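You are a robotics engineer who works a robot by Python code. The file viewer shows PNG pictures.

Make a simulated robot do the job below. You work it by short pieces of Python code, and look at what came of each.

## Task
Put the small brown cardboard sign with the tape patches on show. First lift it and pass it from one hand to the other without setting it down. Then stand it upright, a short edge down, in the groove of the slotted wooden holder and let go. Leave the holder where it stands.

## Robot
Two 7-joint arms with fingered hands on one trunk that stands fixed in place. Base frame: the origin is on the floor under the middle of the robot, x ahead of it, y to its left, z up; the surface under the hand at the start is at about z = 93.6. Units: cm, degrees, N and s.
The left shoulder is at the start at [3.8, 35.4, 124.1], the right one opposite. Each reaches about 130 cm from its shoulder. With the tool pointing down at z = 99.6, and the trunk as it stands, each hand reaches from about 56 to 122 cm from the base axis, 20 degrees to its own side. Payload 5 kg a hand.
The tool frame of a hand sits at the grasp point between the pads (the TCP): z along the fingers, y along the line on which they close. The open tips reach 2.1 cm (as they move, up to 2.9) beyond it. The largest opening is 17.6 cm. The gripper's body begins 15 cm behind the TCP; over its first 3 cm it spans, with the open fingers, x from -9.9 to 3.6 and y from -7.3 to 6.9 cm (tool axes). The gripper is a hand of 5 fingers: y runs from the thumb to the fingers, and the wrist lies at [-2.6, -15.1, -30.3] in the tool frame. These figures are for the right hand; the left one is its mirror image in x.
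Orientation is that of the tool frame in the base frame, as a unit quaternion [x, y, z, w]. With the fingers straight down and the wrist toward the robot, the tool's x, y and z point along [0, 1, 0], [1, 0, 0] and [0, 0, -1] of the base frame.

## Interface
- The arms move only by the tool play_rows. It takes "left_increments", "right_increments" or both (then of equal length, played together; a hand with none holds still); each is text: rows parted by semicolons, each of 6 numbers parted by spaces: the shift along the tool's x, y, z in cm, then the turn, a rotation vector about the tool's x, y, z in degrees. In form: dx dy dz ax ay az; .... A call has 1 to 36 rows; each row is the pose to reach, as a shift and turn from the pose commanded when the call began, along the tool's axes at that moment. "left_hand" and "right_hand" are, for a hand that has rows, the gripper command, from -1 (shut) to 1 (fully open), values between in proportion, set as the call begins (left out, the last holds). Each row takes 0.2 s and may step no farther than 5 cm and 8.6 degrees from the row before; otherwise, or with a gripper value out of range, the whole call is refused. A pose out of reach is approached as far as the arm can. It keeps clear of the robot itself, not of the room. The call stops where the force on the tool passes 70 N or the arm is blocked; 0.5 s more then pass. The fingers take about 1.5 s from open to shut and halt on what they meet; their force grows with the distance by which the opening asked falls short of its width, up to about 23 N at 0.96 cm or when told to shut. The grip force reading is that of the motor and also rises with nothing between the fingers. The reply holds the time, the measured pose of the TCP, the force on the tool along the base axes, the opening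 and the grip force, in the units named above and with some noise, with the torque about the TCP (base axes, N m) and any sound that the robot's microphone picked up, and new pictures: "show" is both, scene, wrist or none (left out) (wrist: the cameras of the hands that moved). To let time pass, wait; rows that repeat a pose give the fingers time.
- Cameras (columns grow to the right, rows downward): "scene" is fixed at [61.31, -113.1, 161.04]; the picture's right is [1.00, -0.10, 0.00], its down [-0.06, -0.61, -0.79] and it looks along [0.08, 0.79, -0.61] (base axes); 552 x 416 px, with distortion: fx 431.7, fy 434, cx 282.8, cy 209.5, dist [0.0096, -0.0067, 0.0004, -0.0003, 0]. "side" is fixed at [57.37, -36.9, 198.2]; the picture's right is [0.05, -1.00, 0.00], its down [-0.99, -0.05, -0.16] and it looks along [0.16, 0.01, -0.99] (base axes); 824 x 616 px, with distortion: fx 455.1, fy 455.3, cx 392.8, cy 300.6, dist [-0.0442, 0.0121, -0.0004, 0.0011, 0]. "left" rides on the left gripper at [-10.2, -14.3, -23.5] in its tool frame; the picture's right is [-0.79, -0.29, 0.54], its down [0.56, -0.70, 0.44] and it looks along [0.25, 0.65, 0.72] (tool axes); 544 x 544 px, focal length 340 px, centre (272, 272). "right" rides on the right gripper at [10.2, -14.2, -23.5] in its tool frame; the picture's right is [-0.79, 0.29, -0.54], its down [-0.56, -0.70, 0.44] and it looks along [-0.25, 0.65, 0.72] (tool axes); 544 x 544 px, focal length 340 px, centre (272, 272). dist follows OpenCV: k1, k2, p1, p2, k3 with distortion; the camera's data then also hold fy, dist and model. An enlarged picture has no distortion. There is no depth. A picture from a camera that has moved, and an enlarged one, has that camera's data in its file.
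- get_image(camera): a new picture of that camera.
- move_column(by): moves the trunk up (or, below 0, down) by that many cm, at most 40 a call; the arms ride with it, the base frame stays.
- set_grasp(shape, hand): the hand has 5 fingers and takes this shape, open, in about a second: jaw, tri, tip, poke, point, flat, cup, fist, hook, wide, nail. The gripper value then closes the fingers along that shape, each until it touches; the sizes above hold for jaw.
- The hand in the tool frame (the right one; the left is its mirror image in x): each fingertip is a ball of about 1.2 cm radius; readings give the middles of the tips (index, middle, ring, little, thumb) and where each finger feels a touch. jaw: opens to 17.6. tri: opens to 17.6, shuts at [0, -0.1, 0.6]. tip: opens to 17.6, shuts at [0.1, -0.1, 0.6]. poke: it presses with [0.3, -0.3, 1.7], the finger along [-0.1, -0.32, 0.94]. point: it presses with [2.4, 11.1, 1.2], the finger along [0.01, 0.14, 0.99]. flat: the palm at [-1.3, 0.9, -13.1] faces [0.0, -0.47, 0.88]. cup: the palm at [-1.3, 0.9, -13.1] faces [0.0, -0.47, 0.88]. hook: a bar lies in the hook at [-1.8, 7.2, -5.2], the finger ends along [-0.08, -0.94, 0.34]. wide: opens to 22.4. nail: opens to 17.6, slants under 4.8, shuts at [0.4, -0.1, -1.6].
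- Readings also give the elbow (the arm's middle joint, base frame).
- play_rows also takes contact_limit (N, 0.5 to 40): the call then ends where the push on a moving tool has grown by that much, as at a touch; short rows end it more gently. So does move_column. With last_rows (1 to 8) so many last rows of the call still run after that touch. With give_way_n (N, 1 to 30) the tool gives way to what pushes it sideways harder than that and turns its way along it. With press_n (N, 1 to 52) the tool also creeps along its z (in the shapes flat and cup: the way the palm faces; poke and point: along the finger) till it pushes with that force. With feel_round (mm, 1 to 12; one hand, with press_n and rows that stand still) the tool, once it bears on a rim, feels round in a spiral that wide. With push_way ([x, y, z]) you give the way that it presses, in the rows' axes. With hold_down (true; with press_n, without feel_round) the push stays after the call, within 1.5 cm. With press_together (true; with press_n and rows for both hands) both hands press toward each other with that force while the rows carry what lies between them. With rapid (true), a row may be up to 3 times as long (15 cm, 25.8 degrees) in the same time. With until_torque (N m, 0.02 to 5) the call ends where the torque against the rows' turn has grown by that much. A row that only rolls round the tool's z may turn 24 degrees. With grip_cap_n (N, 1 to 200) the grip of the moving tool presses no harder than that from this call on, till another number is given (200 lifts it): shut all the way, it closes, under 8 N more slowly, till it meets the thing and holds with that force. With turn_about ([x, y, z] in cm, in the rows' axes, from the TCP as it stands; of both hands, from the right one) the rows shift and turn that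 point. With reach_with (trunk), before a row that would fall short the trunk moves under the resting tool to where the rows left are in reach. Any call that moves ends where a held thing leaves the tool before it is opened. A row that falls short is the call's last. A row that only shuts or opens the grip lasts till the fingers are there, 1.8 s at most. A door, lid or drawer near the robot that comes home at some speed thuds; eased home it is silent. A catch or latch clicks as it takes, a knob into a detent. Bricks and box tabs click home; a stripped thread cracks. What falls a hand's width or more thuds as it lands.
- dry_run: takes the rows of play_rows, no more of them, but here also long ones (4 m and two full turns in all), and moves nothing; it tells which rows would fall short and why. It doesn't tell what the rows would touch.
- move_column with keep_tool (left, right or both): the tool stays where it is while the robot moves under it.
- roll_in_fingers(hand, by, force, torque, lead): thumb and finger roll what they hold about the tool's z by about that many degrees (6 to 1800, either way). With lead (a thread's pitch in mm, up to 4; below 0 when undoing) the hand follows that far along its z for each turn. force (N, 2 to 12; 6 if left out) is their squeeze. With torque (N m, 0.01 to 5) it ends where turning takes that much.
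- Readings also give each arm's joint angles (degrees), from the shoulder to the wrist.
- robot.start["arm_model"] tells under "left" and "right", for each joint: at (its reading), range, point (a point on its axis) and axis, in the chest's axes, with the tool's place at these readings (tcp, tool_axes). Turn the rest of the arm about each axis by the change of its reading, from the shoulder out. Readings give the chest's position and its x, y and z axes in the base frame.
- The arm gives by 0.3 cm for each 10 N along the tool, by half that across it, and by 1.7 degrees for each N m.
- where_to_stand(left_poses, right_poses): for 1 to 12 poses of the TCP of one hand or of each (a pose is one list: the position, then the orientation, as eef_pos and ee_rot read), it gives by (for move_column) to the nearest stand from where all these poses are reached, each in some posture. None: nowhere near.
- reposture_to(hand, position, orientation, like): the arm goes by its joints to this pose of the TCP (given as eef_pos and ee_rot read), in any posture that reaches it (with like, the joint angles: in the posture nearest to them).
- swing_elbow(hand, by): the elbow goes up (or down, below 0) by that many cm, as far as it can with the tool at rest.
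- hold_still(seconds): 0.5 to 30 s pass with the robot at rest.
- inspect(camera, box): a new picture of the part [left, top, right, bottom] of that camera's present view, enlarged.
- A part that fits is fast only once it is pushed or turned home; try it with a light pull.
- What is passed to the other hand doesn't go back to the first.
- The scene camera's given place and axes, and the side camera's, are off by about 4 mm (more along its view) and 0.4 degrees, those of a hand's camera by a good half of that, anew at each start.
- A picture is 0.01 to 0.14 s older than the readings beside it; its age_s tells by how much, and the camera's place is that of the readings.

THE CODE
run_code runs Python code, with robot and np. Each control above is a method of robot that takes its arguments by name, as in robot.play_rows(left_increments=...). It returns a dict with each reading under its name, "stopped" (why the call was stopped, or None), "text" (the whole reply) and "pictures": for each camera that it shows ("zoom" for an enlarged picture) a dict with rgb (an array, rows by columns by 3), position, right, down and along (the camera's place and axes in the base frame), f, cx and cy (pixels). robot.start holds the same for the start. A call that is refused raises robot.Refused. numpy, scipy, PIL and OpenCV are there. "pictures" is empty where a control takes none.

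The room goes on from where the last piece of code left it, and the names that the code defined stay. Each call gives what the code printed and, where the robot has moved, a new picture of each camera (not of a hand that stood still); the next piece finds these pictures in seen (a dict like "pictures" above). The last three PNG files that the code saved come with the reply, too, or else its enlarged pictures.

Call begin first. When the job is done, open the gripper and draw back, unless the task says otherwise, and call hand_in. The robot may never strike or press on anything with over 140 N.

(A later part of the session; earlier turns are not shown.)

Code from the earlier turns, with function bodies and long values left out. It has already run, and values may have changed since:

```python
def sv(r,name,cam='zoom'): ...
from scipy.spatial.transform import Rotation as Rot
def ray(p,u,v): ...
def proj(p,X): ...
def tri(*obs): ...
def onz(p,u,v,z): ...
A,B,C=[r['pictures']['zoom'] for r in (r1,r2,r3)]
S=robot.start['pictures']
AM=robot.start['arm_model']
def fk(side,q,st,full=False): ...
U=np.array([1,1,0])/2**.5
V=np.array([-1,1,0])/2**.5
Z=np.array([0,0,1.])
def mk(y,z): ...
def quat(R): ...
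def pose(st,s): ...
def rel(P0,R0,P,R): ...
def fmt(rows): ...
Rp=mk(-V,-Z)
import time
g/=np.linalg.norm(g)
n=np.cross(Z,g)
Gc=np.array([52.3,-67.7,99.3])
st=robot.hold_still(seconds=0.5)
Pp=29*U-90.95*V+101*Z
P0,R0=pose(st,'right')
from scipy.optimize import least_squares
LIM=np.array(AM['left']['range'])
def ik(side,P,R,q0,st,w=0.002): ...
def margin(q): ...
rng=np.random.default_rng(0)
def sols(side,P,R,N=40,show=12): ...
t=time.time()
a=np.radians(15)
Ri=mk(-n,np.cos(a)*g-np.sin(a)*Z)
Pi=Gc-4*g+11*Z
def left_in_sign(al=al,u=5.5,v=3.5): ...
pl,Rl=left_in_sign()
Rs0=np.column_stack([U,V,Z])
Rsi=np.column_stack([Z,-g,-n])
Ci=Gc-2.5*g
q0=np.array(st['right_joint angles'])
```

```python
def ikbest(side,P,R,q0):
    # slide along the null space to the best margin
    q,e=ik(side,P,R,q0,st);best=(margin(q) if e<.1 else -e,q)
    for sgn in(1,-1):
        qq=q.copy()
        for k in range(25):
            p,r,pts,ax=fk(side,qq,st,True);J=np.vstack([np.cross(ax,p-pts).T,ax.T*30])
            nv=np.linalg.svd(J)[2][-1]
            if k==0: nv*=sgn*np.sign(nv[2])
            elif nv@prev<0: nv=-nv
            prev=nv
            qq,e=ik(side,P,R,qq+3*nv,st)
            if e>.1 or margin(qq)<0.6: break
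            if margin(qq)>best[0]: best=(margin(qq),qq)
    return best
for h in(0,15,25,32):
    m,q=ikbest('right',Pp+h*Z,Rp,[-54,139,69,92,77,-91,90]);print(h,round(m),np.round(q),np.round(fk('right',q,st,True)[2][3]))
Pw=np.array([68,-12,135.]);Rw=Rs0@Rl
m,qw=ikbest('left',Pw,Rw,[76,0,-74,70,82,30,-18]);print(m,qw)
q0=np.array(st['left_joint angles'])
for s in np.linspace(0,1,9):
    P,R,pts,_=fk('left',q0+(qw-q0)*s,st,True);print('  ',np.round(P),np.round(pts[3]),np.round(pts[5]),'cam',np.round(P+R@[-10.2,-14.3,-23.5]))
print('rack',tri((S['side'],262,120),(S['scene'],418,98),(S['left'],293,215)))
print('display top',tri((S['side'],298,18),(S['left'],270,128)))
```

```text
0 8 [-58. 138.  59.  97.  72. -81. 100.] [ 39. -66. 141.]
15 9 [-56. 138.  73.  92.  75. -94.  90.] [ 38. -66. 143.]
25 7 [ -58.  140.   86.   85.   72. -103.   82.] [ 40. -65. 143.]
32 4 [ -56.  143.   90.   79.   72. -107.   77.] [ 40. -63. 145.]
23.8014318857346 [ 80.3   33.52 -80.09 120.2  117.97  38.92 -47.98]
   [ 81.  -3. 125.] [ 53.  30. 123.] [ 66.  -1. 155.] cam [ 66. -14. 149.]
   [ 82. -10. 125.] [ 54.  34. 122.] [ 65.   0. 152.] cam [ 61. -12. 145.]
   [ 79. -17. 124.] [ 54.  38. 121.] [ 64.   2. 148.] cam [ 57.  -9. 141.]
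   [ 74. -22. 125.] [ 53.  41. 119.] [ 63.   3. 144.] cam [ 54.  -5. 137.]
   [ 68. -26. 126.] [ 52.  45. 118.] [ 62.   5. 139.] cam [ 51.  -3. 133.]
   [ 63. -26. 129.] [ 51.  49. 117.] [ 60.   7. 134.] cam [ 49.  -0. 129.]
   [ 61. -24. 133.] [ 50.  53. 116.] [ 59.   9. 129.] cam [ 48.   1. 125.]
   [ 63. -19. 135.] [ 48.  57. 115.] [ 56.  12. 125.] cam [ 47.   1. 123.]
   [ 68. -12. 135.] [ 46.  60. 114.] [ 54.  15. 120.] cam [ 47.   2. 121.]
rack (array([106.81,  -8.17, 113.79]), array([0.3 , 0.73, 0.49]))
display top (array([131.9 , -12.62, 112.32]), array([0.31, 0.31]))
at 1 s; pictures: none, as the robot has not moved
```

```python
from scipy.spatial.transform import Slerp
def upd(r):
    global st
    st=r;return r
def brief(r,sides=('left','right')):
    print('t',r['time_s'],'stopped',r['stopped'],'chest',r.get('chest position'))
    for s in sides:
        if s+'_eef_pos' in r:
            print(s,r[s+'_eef_pos'],r[s+'_ee_rot'],'F',r.get(s+'_mean force',r[s+'_force']),'T',r[s+'_ft_torque'],'open',r[s+'_opening'],'grip',r[s+'_grip_force'],'\n   q',r[s+'_joint angles'],'elbow',r[s+'_elbow'])
    extra=[k for k in r if not k.startswith(('left_eef','right_eef')) and any(w in k for w in('sound','touch','heard'))]
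    for k in extra: print(k,r[k])
def rows_to(side,P,R=None,step=3.0,astep=6.0,nmin=1,base=None):
    P0,R0=base if base is not None else pose(st,side)
    if R is None:R=R0
    d=rel(P0,R0,np.array(P,float),R)
    N=max(nmin,int(np.ceil(np.linalg.norm(d[:3])/step)),int(np.ceil(np.linalg.norm(d[3:])/astep)))
    return [d*(i+1)/N for i in range(N)]
def go(side,P,R=None,step=3.0,astep=6.0,hold=0,dry=False,**kw):
    rows=rows_to(side,P,R,step,astep);rows+= [rows[-1]]*hold
    if dry:
        print(robot.dry_run(**{side+'_increments':fmt(rows)})['text']);return
    r=upd(robot.play_rows(**{side+'_increments':fmt(rows)},**kw));brief(r,(side,));return r
P,R=pose(st,'left');go('left',P+[-3,8,2])
P,R=pose(st,'right');go('right',P+[0,0,8])
r=upd(robot.reposture_to(hand='right',position=list(Pp+17*Z),orientation=quat(Rp),like=[-56,138,73,92,75,-94,90]));print(r['text'])
```

```text
t 1.6 stopped None chest [3.61, 0.04, 124.23]
left [79.85, 4.46, 126.19] [0.706, 0.708, 0.001, 0.005] F [1.6, -0.1, 1.9] T [0.02, 0.33, -0.07] open 17.55 grip 0.1 
   q [95.2, 10.1, -50.1, 90.3, 49.1, -115.6, 57.4] elbow [53.39, 41.41, 127.56]
t 3.5 stopped None chest [3.56, 0.06, 124.17]
right [57.24, -71.35, 122.46] [0.707, 0.707, 0.0, 0.0] F [-0.1, -0.2, 0.6] T [-0.02, -0.01, 0.0] open 17.54 grip 0.1 
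   q [19.1, 147.2, -27.6, 111.1, -26.8, 35.5, 163.1] elbow [-3.87, -63.98, 164.8]
time_s: 10.6
left_eef_pos: [79.78, 4.42, 125.98]
left_ee_rot: [0.706, 0.708, -0.001, -0.001]
left_force: [0.1, -0.7, -0.4]
left_ft_torque: [-0.02, 0.02, -0.01]
left_opening: 17.55
left_grip_force: 0.0
left_shape: jaw
left_fingertips: [[-1.11, 10.04, 0.7], [1.91, 10.02, 0.73], [4.85, 10.1, -0.03], [7.51, 9.78, -3.2], [0.0, -10.13, 0.41]]
left_joint angles: [95.3, 9.9, -50.2, 90.0, 49.3, -115.9, 57.3]
left_elbow: [53.36, 41.11, 127.61]
right_eef_pos: [84.96, -43.8, 117.94]
right_ee_rot: [0.923, 0.385, 0.001, 0.001]
right_force: [-0.3, -0.3, -0.3]
right_ft_torque: [0.02, 0.02, -0.04]
right_opening: 17.58
right_grip_force: 0.1
right_shape: jaw
right_fingertips: [[1.04, 9.98, 0.66], [-1.9, 9.99, 0.66], [-4.72, 10.14, 0.07], [-7.5, 9.82, -3.23], [0.0, -10.13, 0.38]]
right_joint angles: [-51.3, 137.3, 70.0, 94.0, 77.3, -93.3, 90.3]
right_elbow: [36.55, -66.6, 145.13]
trunk travel left (down, up): [-40.0, 40.1]
chest position: [3.6, -0.08, 124.18]
chest axes: [[0.9964, 0.0002, -0.0844], [-0.0002, 1.0, 0.0001], [0.0844, -0.0001, 0.9964]]
at 11 s; pictures: scene, right, left, side
```

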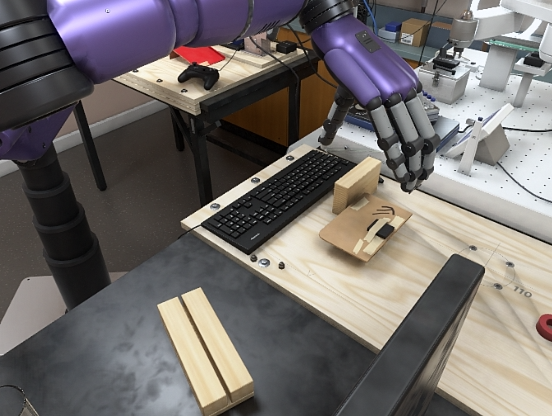

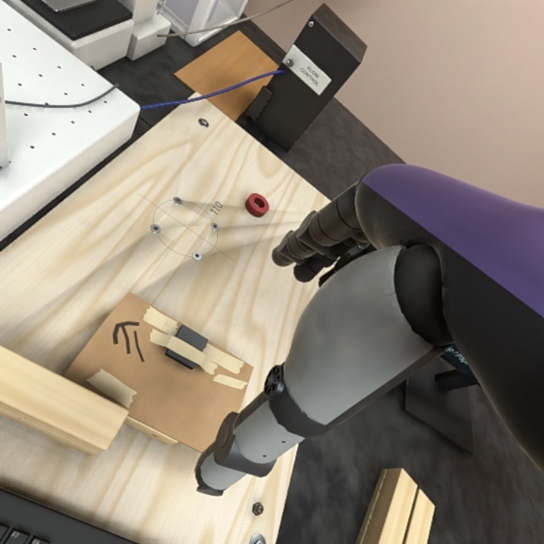

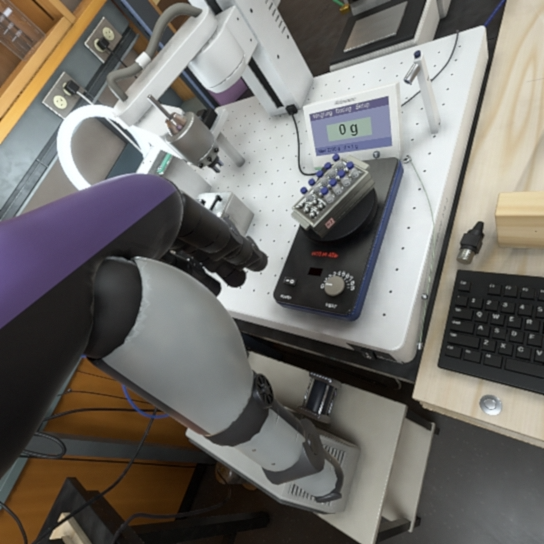

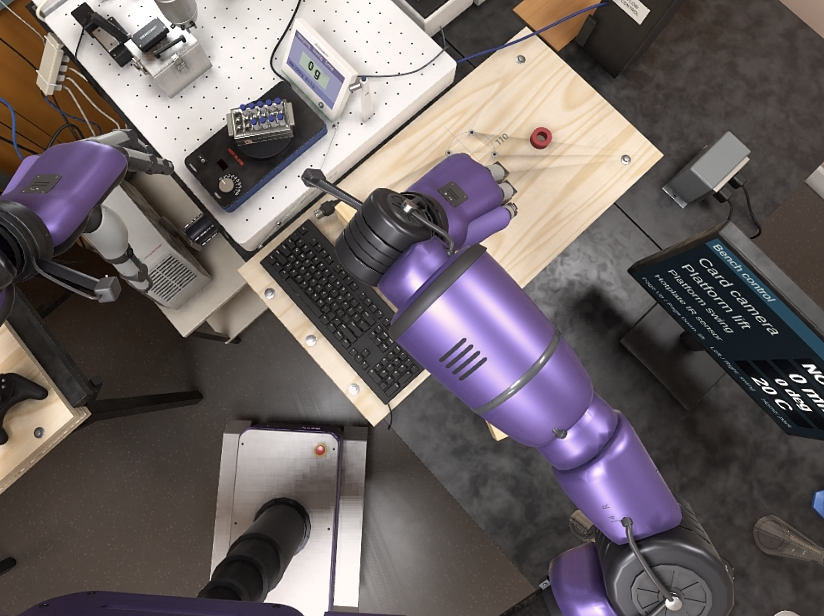

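```python
still='0 0 0 0 0 0'
for c in (0.42,0.3,0.7):
    r=upd(robot.play_rows(right_increments=';'.join([still]*3),right_hand=c));print(c,r['right_opening'],r['right_fingertips'])
    if c==0.42:
        rz=robot.inspect(camera='scene',box=[300,60,460,200]);sv(rz,'b.png')
r7=robot.inspect(camera='right',box=[50,270,270,490]);sv(r7,'a.png')
G=r7['pictures']['zoom']
```

```text
0.42 12.5 [[1.05, 7.42, 0.69], [-1.92, 7.48, 0.76], [-4.82, 7.66, -0.03], [-7.31, 7.27, -2.13], [-0.01, -7.58, 0.47]]
0.3 11.54 [[0.96, 6.94, 0.77], [-1.85, 6.99, 0.74], [-4.75, 7.15, -0.04], [-7.4, 7.42, -2.24], [0.01, -7.18, 0.44]]
0.7 15.04 [[1.01, 8.61, 0.69], [-1.95, 8.71, 0.66], [-4.78, 8.74, 0.0], [-7.52, 8.65, -2.67], [0.02, -8.91, 0.5]]
at 15 s; pictures: scene, right, side, b.png, a.png
```

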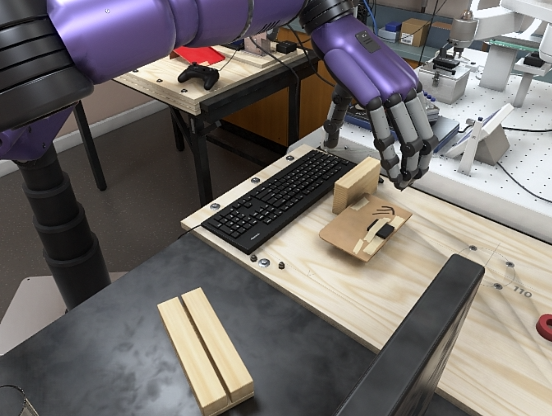

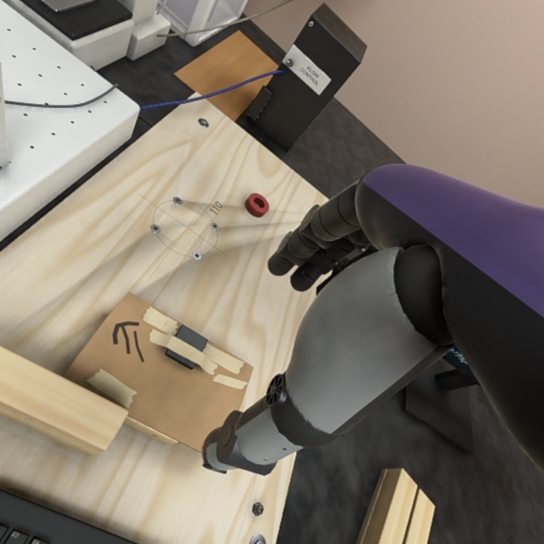

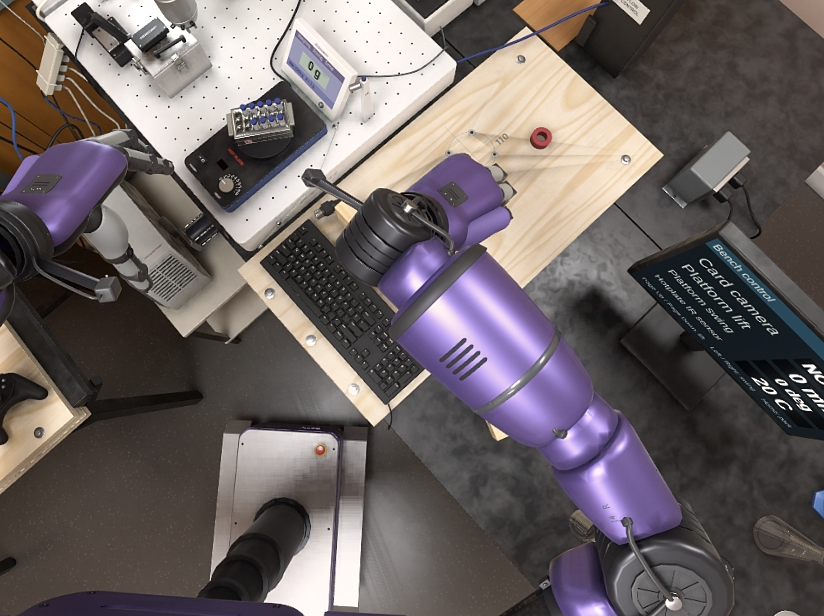

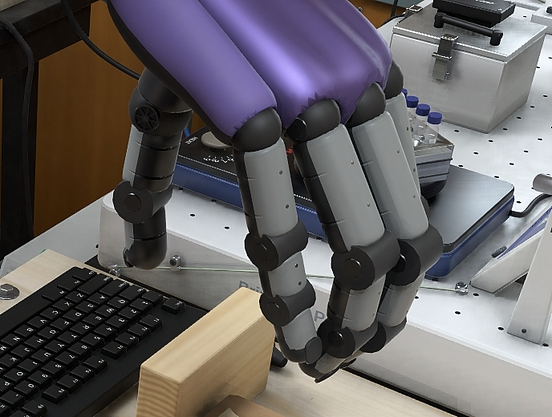

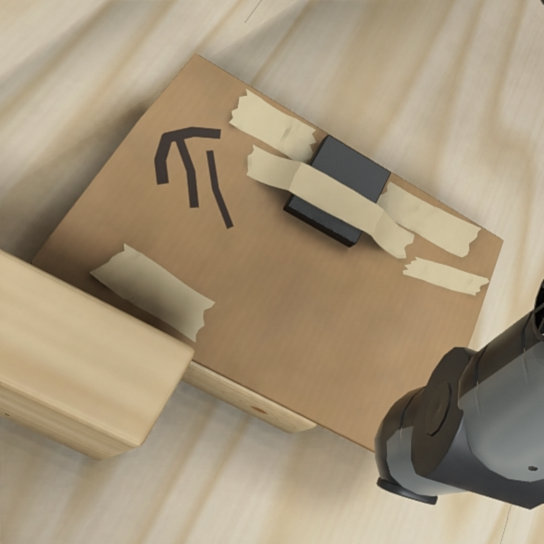

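```python
def uvz(X): return np.array([X@U,X@V,X[2]])
for nm,o in dict(P1=[(C,392,196),(G,197,53)],P2=[(C,479,450),(G,503,238)],stroke=[(C,298,241),(G,230,227)],tall=[(C,179,144),(G,193,349)],tall2=[(C,85,124),(G,140,446)],tall3=[(C,79,273),(G,101,460)],riser=[(C,198,394),(G,292,433)],knot=[(C,192,329),(G,259,410)]).items():
    X,e=tri(*o);print(nm,X,e,uvz(X))
X,e=tri((A,407,442),(C,192,329),(G,259,410));print('knot',uvz(X),e)
for uv in [(192,360),(315,423),(372,450),(32,262)]: print(uvz(onz(G,*uv,100.6)))
for uv in [(178,200),(222,395)]: print(uvz(onz(C,*uv,100.6)))
```

```text
P1 [ 98.1  -39.71 100.18] [0.24 0.24] [ 41.29 -97.45 100.18]
P2 [ 84.51 -53.55  99.92] [0.26 0.26] [ 21.89 -97.62  99.92]
stroke [ 89.12 -39.2  100.16] [0.2 0.2] [ 35.29 -90.74 100.16]
tall [ 84.07 -35.35 104.6 ] [0.2 0.2] [ 34.45 -84.45 104.6 ]
tall2 [ 81.41 -32.88 104.43] [0.26 0.26] [ 34.32 -80.82 104.43]
tall3 [ 81.44 -32.82  96.02] [0.25 0.25] [ 34.38 -80.79  96.02]
riser [ 79.28 -40.88  96.05] [0.24 0.24] [ 27.15 -84.97  96.05]
knot [ 80.91 -39.09  98.05] [0.21 0.21] [ 29.57 -84.86  98.05]
knot [ 29.49 -84.96  98.07] [0.24 0.32 0.12]
[ 33.73 -85.13 100.6 ]
[ 27.56 -85.1  100.6 ]
[ 24.56 -85.17 100.6 ]
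[ 41.43 -85.68 100.6 ]
[ 35.69 -84.76 100.6 ]
[ 22.9  -84.53 100.6 ]
at 15 s; pictures: none, as the robot has not moved
```

```python
Pp=29.3*U-91.2*V+100.1*Z
go('right',Pp+6*Z,Rp,step=2,right_hand=0.8)
r=go('right',Pp,Rp,step=0.6,hold=1,contact_limit=5)
print(r['text'])
sv(robot.inspect(camera='scene',box=[300,140,450,280]),'b.png')
r8=robot.inspect(camera='right',box=[20,200,360,540]);sv(r8,'a.png')
```

```text
t 16.2 stopped None chest [3.69, 0.12, 124.27]
right [85.05, -43.67, 106.17] [0.924, 0.382, -0.002, -0.001] F [0.6, 0.3, -0.5] T [-0.04, 0.01, 0.01] open 15.88 grip 0.0 
   q [-55.2, 137.0, 62.7, 98.6, 73.6, -85.7, 98.2] elbow [38.06, -67.0, 142.56]
t 19.4 stopped None chest [3.6, 0.06, 124.13]
right [85.05, -43.84, 100.12] [0.924, 0.381, 0.0, 0.001] F [-0.4, 0.1, -0.3] T [0.01, 0.01, 0.01] open 15.88 grip 0.0 
   q [-58.5, 136.7, 60.8, 100.1, 70.3, -82.9, 101.7] elbow [38.8, -67.38, 140.18]
time_s: 19.4
left_eef_pos: [79.74, 4.39, 126.17]
left_ee_rot: [0.706, 0.708, -0.001, -0.001]
left_force: [0.0, -0.1, -0.7]
left_ft_torque: [-0.02, 0.03, 0.03]
left_opening: 17.55
left_grip_force: 0.1
left_shape: jaw
left_fingertips: [[-1.11, 10.04, 0.7], [1.91, 10.02, 0.73], [4.85, 10.1, -0.03], [7.51, 9.78, -3.2], [0.0, -10.13, 0.41]]
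left_joint angles: [95.4, 9.9, -50.1, 89.9, 49.4, -116.0, 57.2]
left_elbow: [53.36, 41.11, 127.61]
right_eef_pos: [85.05, -43.84, 100.12]
right_ee_rot: [0.924, 0.381, 0.0, 0.001]
right_force: [-0.4, 0.1, -0.3]
right_ft_torque: [0.01, 0.01, 0.01]
right_opening: 15.88
right_grip_force: 0.0
right_shape: jaw
right_fingertips: [[1.03, 9.21, 0.72], [-1.85, 9.06, 0.69], [-4.83, 9.18, -0.04], [-7.46, 8.87, -2.82], [0.05, -9.32, 0.5]]
right_joint angles: [-58.5, 136.7, 60.8, 100.1, 70.3, -82.9, 101.7]
right_elbow: [38.8, -67.38, 140.18]
right joints allow a turn about the tool's z of: [30.0, -150.0]
trunk travel left (down, up): [-40.0, 40.1]
chest position: [3.6, 0.06, 124.13]
chest axes: [[0.9964, 0.0001, -0.0851], [-0.0001, 1.0, 0.0001], [0.0851, -0.0001, 0.9964]]
at 19 s; pictures: scene, right, side, b.png, a.png
```

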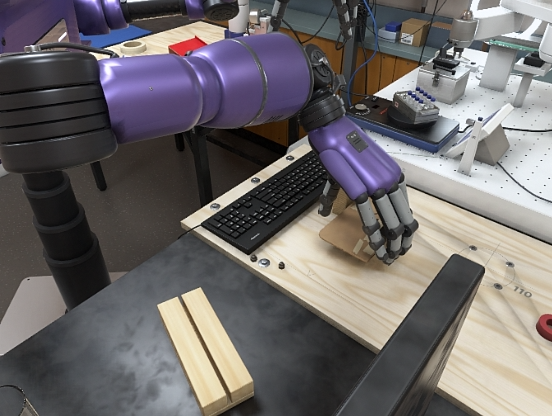

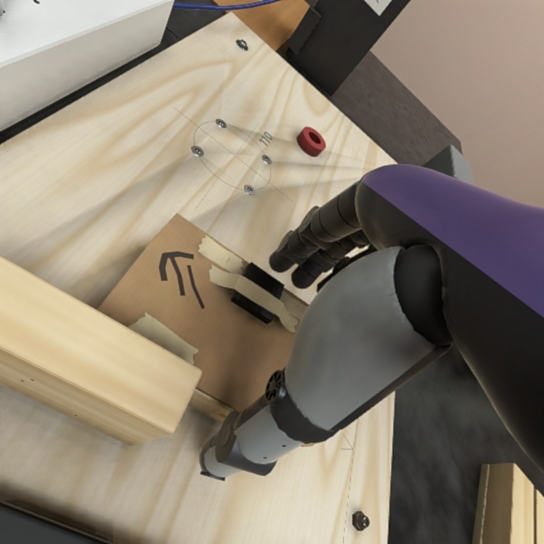

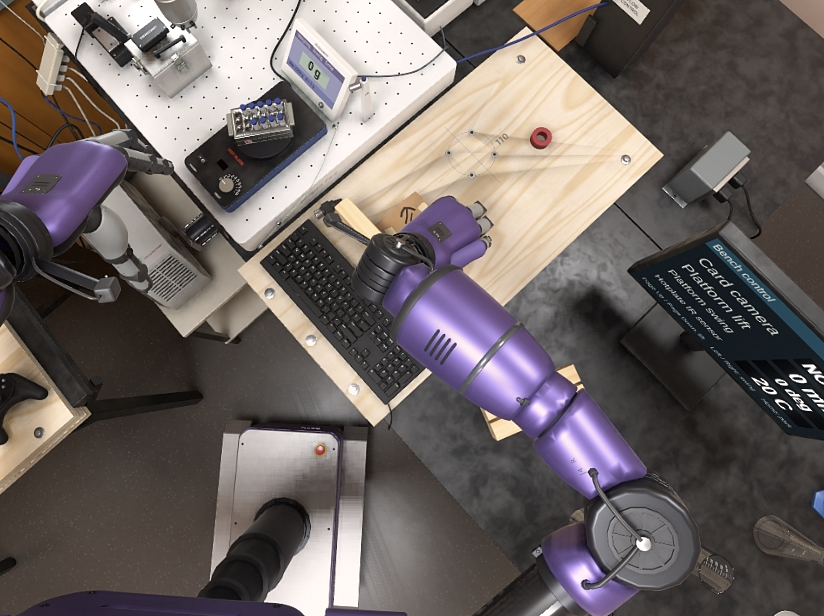

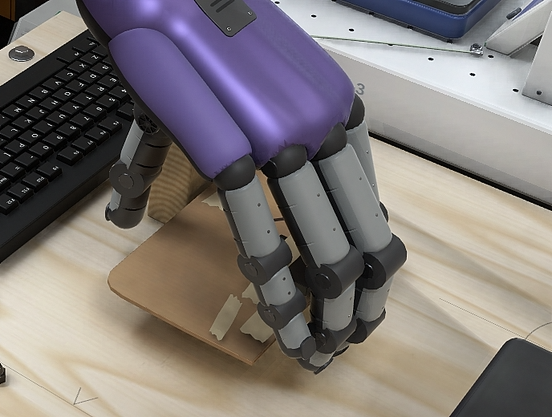

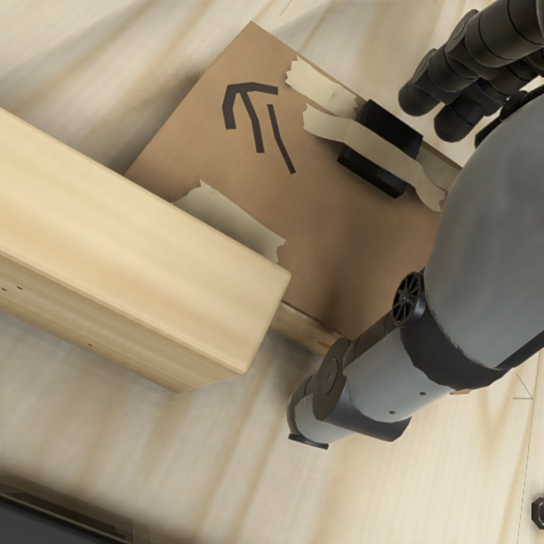

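```python
I=r8['pictures']['zoom']
for nm,o in dict(P1=[(C,392,196),(G,197,53),(I,252,21)],stroke=[(C,298,241),(G,230,227),(I,293,172)],stroke2=[(G,230,227),(I,293,172)],tall=[(C,179,144),(G,193,349),(I,290,272)],tall3=[(C,79,273),(G,101,460),(I,179,393)]).items():
    X,e=tri(*o);print(nm,e,uvz(X))
P,R=pose(st,'right')
for t_ in st['right_fingertips']:
    X=P+R@t_;print(uvz(X),proj(I,X))
for uv in [(252,21),(460,166),(284,302),(345,338)]: print(uvz(onz(I,*uv,100.2)))
```

```text
P1 [0.3  0.18 0.13] [ 41.3  -97.49 100.24]
stroke [0.3  0.12 0.2 ] [ 35.33 -90.82 100.2 ]
stroke2 [0.07 0.07] [ 35.36 -90.87 100.46]
tall [0.3  0.1  0.21] [ 34.48 -84.54 104.64]
tall3 [0.36 0.14 0.23] [ 34.4  -80.9   96.02]
[  30.14 -100.35   99.42] [417.1  107.92]
[  27.26 -100.19   99.45] [451.21 134.04]
[  24.28 -100.3   100.18] [492.96 152.96]
[ 21.65 -99.98 102.96] [552.18 161.97]
[ 29.22 -81.82  99.6 ] [319.04 422.12]
[ 41.34 -97.68 100.2 ]
[ 26.4  -97.69 100.2 ]
[ 32.99 -85.28 100.2 ]
[ 29.68 -85.19 100.2 ]
at 19 s; pictures: none, as the robot has not moved
```

```python
Pp=29.3*U-91.3*V+100.3*Z
go('right',Pp,Rp,step=0.3,hold=1)
r=upd(robot.play_rows(right_increments=';'.join([still]*10),right_hand=-1,grip_cap_n=7))
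print(r['text'])
sv(robot.inspect(camera='scene',box=[300,140,450,280]),'b.png')
r8=robot.inspect(camera='right',box=[20,200,360,540]);sv(r8,'a.png')
```

```text
t 20.0 stopped None chest [3.61, 0.07, 124.12]
right [85.35, -43.85, 100.23] [0.924, 0.381, -0.001, 0.0] F [-0.4, -0.4, -0.5] T [-0.04, -0.02, -0.01] open 15.88 grip 0.2 
   q [-58.5, 137.0, 60.8, 99.5, 70.5, -82.8, 101.4] elbow [39.05, -67.3, 140.17]
time_s: 23.4
left_eef_pos: [79.74, 4.4, 126.16]
left_ee_rot: [0.706, 0.708, -0.001, -0.001]
left_force: [-0.1, 0.4, 0.2]
left_mean force: [0.01, 0.03, -0.06]
left_ft_torque: [0.0, 0.03, 0.02]
left_opening: 17.55
left_grip_force: 0.1
left_shape: jaw
left_fingertips: [[-1.11, 10.04, 0.7], [1.91, 10.02, 0.73], [4.85, 10.1, -0.03], [7.51, 9.78, -3.2], [0.0, -10.13, 0.41]]
left_joint angles: [95.5, 9.9, -50.1, 89.9, 49.4, -116.0, 57.2]
left_elbow: [53.36, 41.11, 127.61]
right_eef_pos: [85.33, -43.85, 100.25]
right_ee_rot: [0.924, 0.381, -0.001, 0.001]
right_force: [-0.3, -0.2, 0.5]
right_mean force: [0.06, -0.02, 0.04]
right_ft_torque: [-0.01, -0.01, 0.0]
right_opening: 12.13
right_grip_force: 7.2
right_shape: jaw
right_fingertips: [[1.13, 6.8, 0.66], [-1.9, 6.95, 0.7], [-4.75, 6.71, 0.03], [-7.34, 6.68, -2.12], [-0.04, -7.89, 0.45]]
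right_touch: [[1.08, 5.78, 0.73], [-1.94, 5.72, 0.6], [-4.78, 5.74, 0.57], -, [0.0, -6.68, 0.46]]
right_joint angles: [-58.5, 137.0, 60.8, 99.6, 70.4, -82.8, 101.5]
right_elbow: [39.05, -67.3, 140.17]
right joints allow a turn about the tool's z of: [30.0, -140.0]
trunk travel left (down, up): [-40.0, 40.1]
chest position: [3.59, 0.07, 124.13]
chest axes: [[0.9964, 0.0, -0.0851], [0.0, 1.0, 0.0001], [0.0851, -0.0001, 0.9964]]
at 23 s; pictures: scene, right, side, b.png, a.png
```

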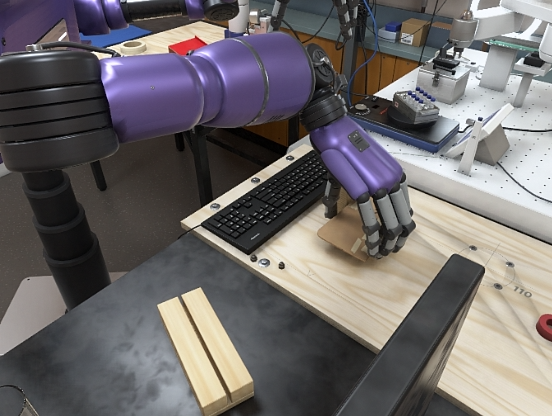

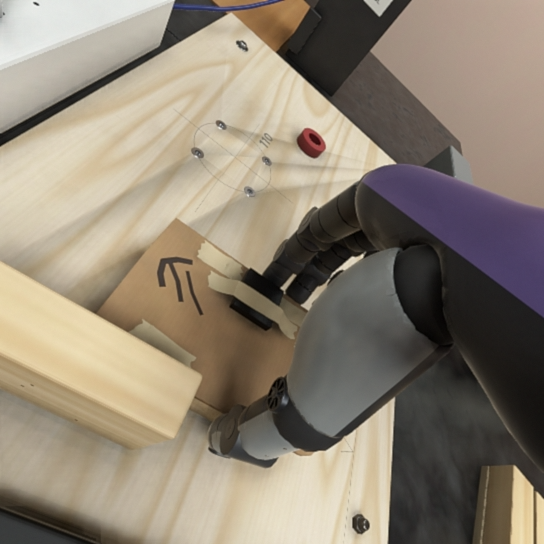

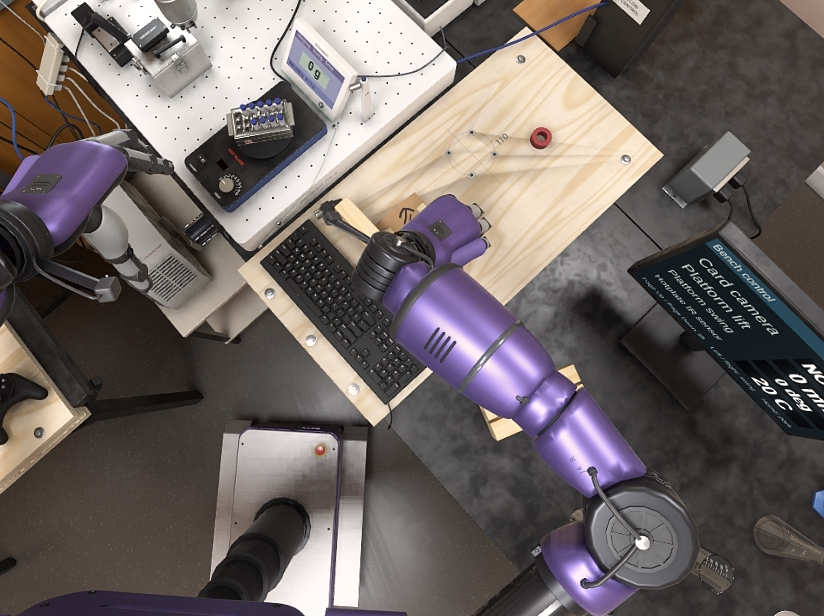

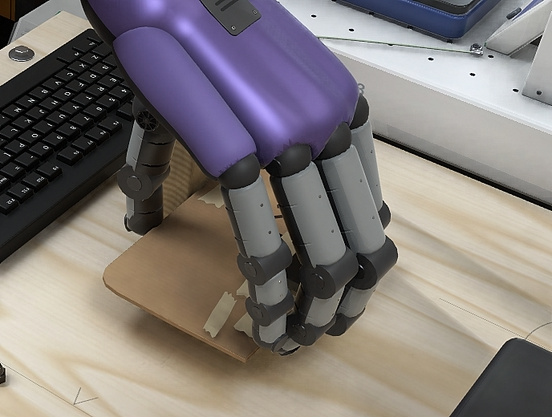

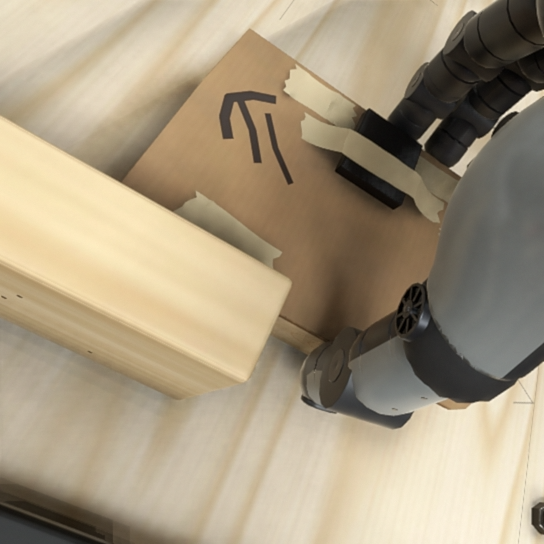

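```python
I2=r8['pictures']['zoom']
print(uvz(onz(I,252,21,100)),uvz(onz(I2,251,29,100)));print(uvz(onz(I,293,172,100)),uvz(onz(I2,290,184,100)));print(uvz(onz(I,290,272,104.5)),uvz(onz(I2,292,282,104.5)))
r=upd(robot.play_rows(right_increments=';'.join([still]*4),right_hand=0.65));print(r['right_opening'],r['right_fingertips'])
Pp=29.3*U-91.15*V+99.75*Z
go('right',Pp,Rp,step=0.3,hold=1,contact_limit=5)
r=upd(robot.play_rows(right_increments=';'.join([still]*10),right_hand=-1,grip_cap_n=8))
brief(r,('right',));print(r['right_fingertips'])
r8=robot.inspect(camera='right',box=[20,200,360,540]);sv(r8,'a.png')
```

```text
[ 41.35 -97.86 100.  ] [ 41.34 -97.52 100.  ]
[ 35.34 -91.16 100.  ] [ 35.38 -90.63 100.  ]
[ 34.46 -84.83 104.5 ] [ 34.41 -84.64 104.5 ]
14.55 [[1.13, 8.48, 0.73], [-1.93, 8.54, 0.61], [-4.82, 8.57, 0.05], [-7.52, 8.75, -2.72], [0.06, -8.73, 0.52]]
t 26.3 stopped None chest [3.62, 0.01, 124.34]
right [85.23, -43.65, 99.62] [0.923, 0.386, 0.001, -0.004] F [-0.4, -0.2, -1.0] T [0.05, 0.06, 0.02] open 14.55 grip 0.0 
   q [-58.1, 137.0, 59.3, 100.0, 70.7, -81.1, 101.8] elbow [38.86, -67.16, 140.68]
t 29.4 stopped None chest [3.59, 0.03, 124.35]
right [85.22, -43.63, 99.67] [0.923, 0.386, 0.001, -0.004] F [-0.05, 0.17, 0.02] T [-0.02, 0.0, -0.05] open 11.62 grip 8.3 
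   q [-58.1, 137.0, 59.3, 100.0, 70.7, -81.1, 101.8] elbow [38.86, -67.16, 140.68]
right_touch [[1.13, 6.11, 0.12], [-1.91, 6.13, 0.33], [-4.79, 5.97, 0.04], None, [-0.03, -6.42, 0.45]]
[[0.98, 6.97, 0.62], [-2.07, 7.13, 0.7], [-4.76, 7.08, 0.01], [-7.34, 6.88, -2.16], [0.01, -7.49, 0.5]]
at 29 s; pictures: scene, right, side, a.png
```

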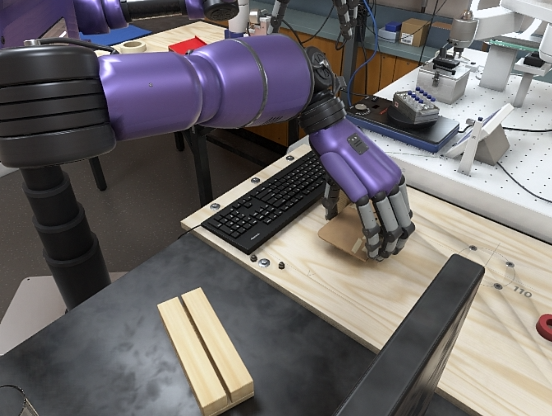

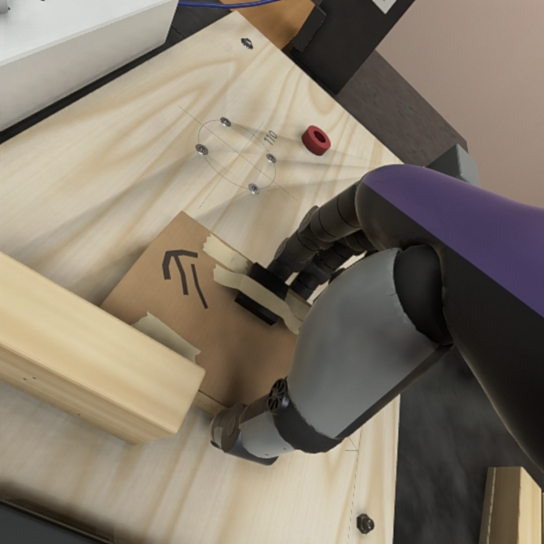

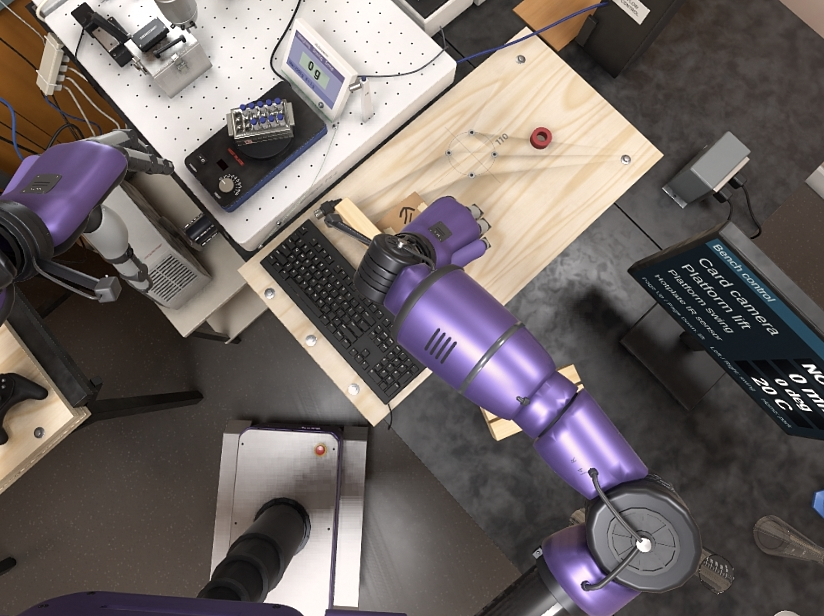

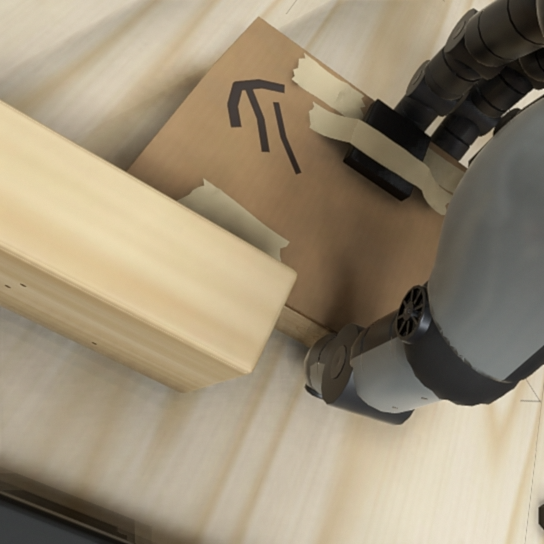

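```python
P,R=pose(st,'right')
r=go('right',P+2.5*Z,R,step=0.3,hold=3);print(r['right_fingertips'])
sv(robot.inspect(camera='scene',box=[300,140,450,280]),'b.png')
r8=robot.inspect(camera='right',box=[20,200,360,540]);sv(r8,'a.png')
```

```text
t 31.9 stopped None chest [3.6, 0.03, 124.34]
right [85.19, -43.78, 102.29] [0.923, 0.386, 0.001, -0.004] F [0.21, -0.07, -0.2] T [-0.01, 0.01, -0.02] open 11.61 grip 7.8 
   q [-56.2, 137.1, 59.7, 99.6, 72.4, -82.1, 100.4] elbow [38.0, -67.43, 141.92]
right_touch [[1.09, 6.18, 0.21], [-1.91, 6.13, 0.31], [-4.84, 5.98, -0.06], None, [-0.08, -6.41, 0.4]]
[[0.98, 6.97, 0.62], [-2.07, 7.13, 0.7], [-4.76, 7.08, 0.01], [-7.34, 6.88, -2.16], [0.01, -7.49, 0.5]]
at 32 s; pictures: scene, right, side, b.png, a.png
```

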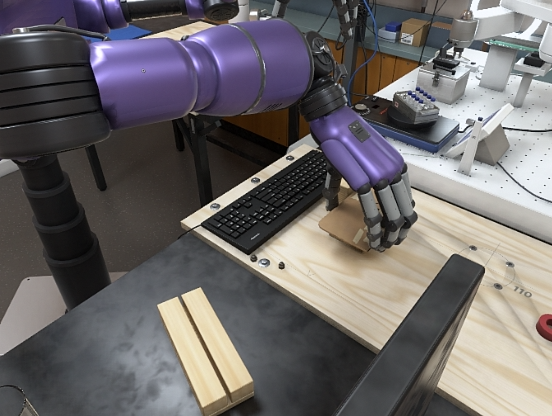

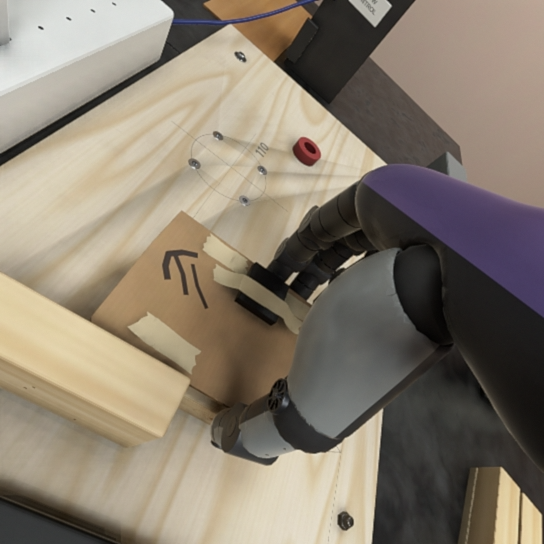

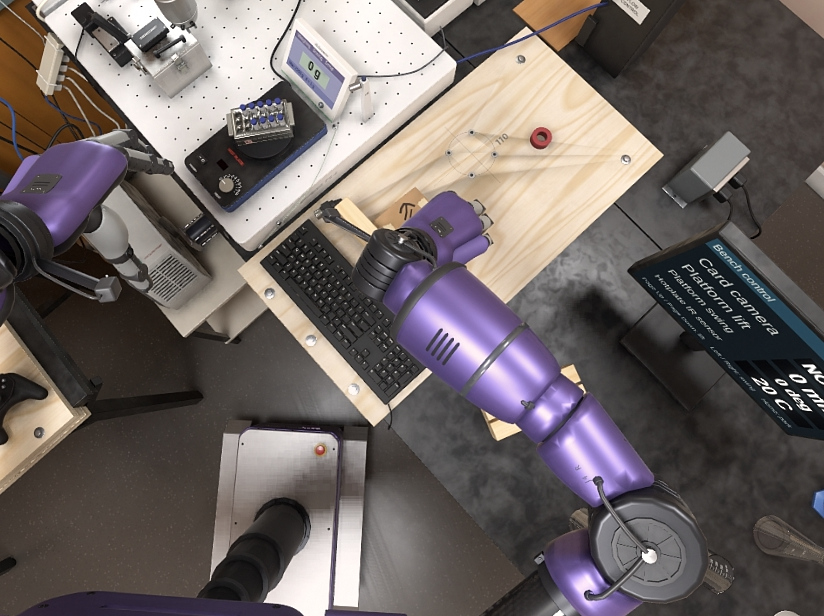

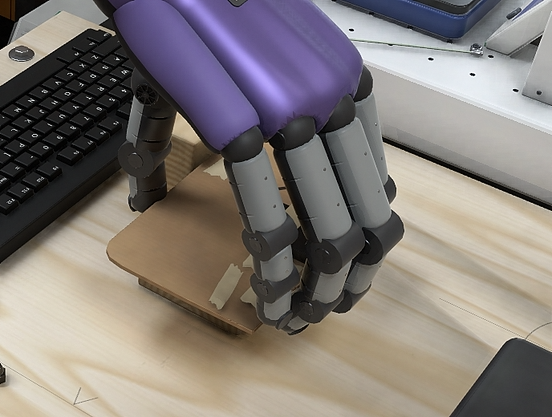

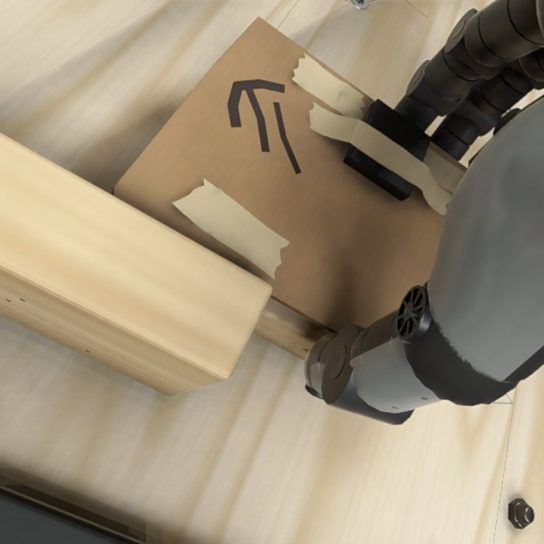

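```python
P,R=pose(st,'right')
go('right',P+1.0*Z-1.5*V,R,step=0.5)
P,R=pose(st,'right')
r=go('right',P+14*Z,R,step=1.2,hold=2)
qr=st['right_joint angles']
for Cs in ([82,-40,122],[80,-32,124]):
  for yaw in (0,15):
    for ru in (0,20):
      for rv in (0,25,50):
        Rs=Rot.from_euler('z',yaw,degrees=True).as_matrix()@Rs0@Rot.from_euler('x',ru,degrees=True).as_matrix()@Rot.from_euler('y',-rv,degrees=True).as_matrix()
        Rr=Rs@Rs0.T@Rp;Pr=Cs+Rs@[-2.2,0,0]
        m1,q1=ikbest('right',Pr,Rr,qr)
        m2,q2=ikbest('left',Cs+Rs@pl,Rs@Rl,[76,0,-74,70,60,30,-18])
        print(Cs,yaw,ru,rv,'R %.0f'%m1,np.round(q1),'L %.0f'%m2,np.round(q2),np.round(fk('left',q2,st,True)[2][5]))
```

```text
t 33.2 stopped None chest [3.59, 0.03, 124.35]
right [86.09, -44.79, 103.2] [0.923, 0.386, 0.0, -0.005] F [-0.5, 0.0, -0.6] T [0.02, -0.04, 0.0] open 11.71 grip 7.9 
   q [-55.8, 137.0, 59.7, 97.5, 73.1, -81.7, 98.2] elbow [38.12, -67.35, 142.12]
right_touch [[1.13, 6.12, 0.16], [-1.86, 6.03, 0.39], [-4.83, 5.96, 0.03], None, [-0.01, -6.47, 0.4]]
t 36.5 stopped None chest [3.58, -0.02, 124.05]
right [86.17, -44.79, 117.25] [0.923, 0.385, 0.001, -0.003] F [-0.15, 0.15, 0.09] T [-0.01, 0.01, -0.03] open 11.71 grip 8.1 
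   q [-47.7, 138.8, 63.0, 91.9, 80.6, -88.1, 89.5] elbow [36.11, -65.92, 147.44]
right_touch [[1.08, 6.1, 0.19], [-1.92, 6.08, 0.18], [-4.82, 6.07, 0.0], None, [0.02, -6.36, 0.43]]
[82, -40, 122] 0 0 0 R 10 [ -56.  137.   81.   95.   75. -102.   90.] L 28 [ 79.   5. -89.  77.  94.  43. -23.] [ 69.  -7. 107.]
[82, -40, 122] 0 0 25 R 23 [-42. 124.  64. 111.  75. -75. 109.] L 31 [ 87.   8. -91.  77.  79.  32. -23.] [ 73.  -3. 114.]
[82, -40, 122] 0 0 50 R 21 [-44. 111.  59. 123.  55. -56. 129.] L 32 [ 94.   9. -90.  78.  53.  20. -12.] [ 74.  -2. 123.]
[82, -40, 122] 0 20 0 R 8 [ -58.  139.   82.   79.   92. -102.   79.] L 25 [ 65.   2. -58.  87.  -5. -15.  60.] [ 67.  -5. 119.]
[82, -40, 122] 0 20 25 R 21 [-44. 126.  64.  97.  98. -75.  97.] L 31 [ 86.   8. -77.  80.  16.  -1.  45.] [ 72.  -3. 126.]
[82, -40, 122] 0 20 50 R 31 [-34. 114.  50. 113.  84. -50. 121.] L 28 [104.   5. -92.  71.  -2.  14.  63.] [ 75.  -4. 134.]
[82, -40, 122] 15 0 0 R 14 [-52. 133.  77.  98.  78. -91.  77.] L 26 [ 77.   3. -90.  85. 113.  54. -53.] [ 61. -11. 107.]
[82, -40, 122] 15 0 25 R 26 [-40. 121.  60. 108.  81. -64.  89.] L 30 [ 84.   7. -89.  89. 117.  37. -71.] [ 64.  -7. 114.]
[82, -40, 122] 15 0 50 R 28 [-38. 109.  51. 116.  72. -39. 104.] L 29 [ 78.   6. -72.  90. -13. -13.  33.] [ 64.  -6. 123.]
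[82, -40, 122] 15 20 0 R 9 [-56. 138.  80.  78.  94. -97.  64.] L 13 [ 79.   4. -79.  94. 151.  46. -84.] [ 58. -10. 119.]
[82, -40, 122] 15 20 25 R 21 [-44. 126.  62.  92. 105. -71.  76.] L 29 [ 83.   6. -74.  91.  -6. -27.  60.] [ 63.  -7. 126.]
[82, -40, 122] 15 20 50 R 32 [-33. 115.  45. 105. 106. -43.  89.] L 29 [103.   6. -90.  84.  24. -14.  36.] [ 66.  -7. 134.]
[80, -32, 124] 0 0 0 R 4 [ -61.  143.   91.   96.   74. -111.   95.] L 38 [ 80.  15. -89.  89.  97.  43. -26.] [ 67.   1. 109.]
[80, -32, 124] 0 0 25 R 17 [-48. 130.  74. 113.  75. -83. 115.] L 41 [ 87.  18. -90.  88.  81.  30. -25.] [ 71.   5. 116.]
[80, -32, 124] 0 0 50 R 17 [-48. 117.  67. 127.  55. -64. 137.] L 41 [ 95.  18. -89.  88.  53.  18. -12.] [ 72.   6. 125.]
[80, -32, 124] 0 20 0 R 4 [ -60.  143.   90.   81.   91. -108.   87.] L 35 [ 67.  12. -59.  97.  -3. -18.  65.] [ 65.   3. 121.]
[80, -32, 124] 0 20 25 R 18 [-47. 129.  72. 101.  96. -79. 106.] L 40 [ 88.  17. -77.  90.  16.  -2.  48.] [ 70.   5. 128.]
[80, -32, 124] 0 20 50 R 26 [-40. 118.  59. 118.  81. -56. 131.] L 38 [106.  15. -93.  82.  -1.  13.  63.] [ 73.   4. 136.]
[80, -32, 124] 15 0 0 R 8 [-57. 139.  87.  99.  77. -99.  82.] L 35 [ 80.  12. -91.  97. 117.  56. -56.] [ 59.  -3. 109.]
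[80, -32, 124] 15 0 25 R 22 [-44. 125.  69. 111.  80. -70.  97.] L 28 [ 54.   5. -51. 100. -16.  -9.  31.] [ 61.   1. 116.]
[80, -32, 124] 15 0 50 R 23 [-42. 113.  59. 121.  66. -45. 116.] L 39 [ 81.  16. -73. 100. -11. -14.  36.] [ 62.   2. 125.]
[80, -32, 124] 15 20 0 R 5 [ -60.  142.   90.   80.   91. -104.   71.] L 27 [ 58.   4. -55. 105. -16. -38.  59.] [ 56.  -2. 121.]
[80, -32, 124] 15 20 25 R 18 [-47. 129.  70.  96. 103. -74.  85.] L 39 [ 86.  16. -76. 101.  -3. -29.  62.] [ 61.   1. 128.]
[80, -32, 124] 15 20 50 R 29 [-37. 118.  53. 110.  98. -46. 102.] L 39 [106.  16. -90.  94.  26. -15.  36.] [ 64.   1. 136.]
at 36 s; pictures: scene, right, side
```

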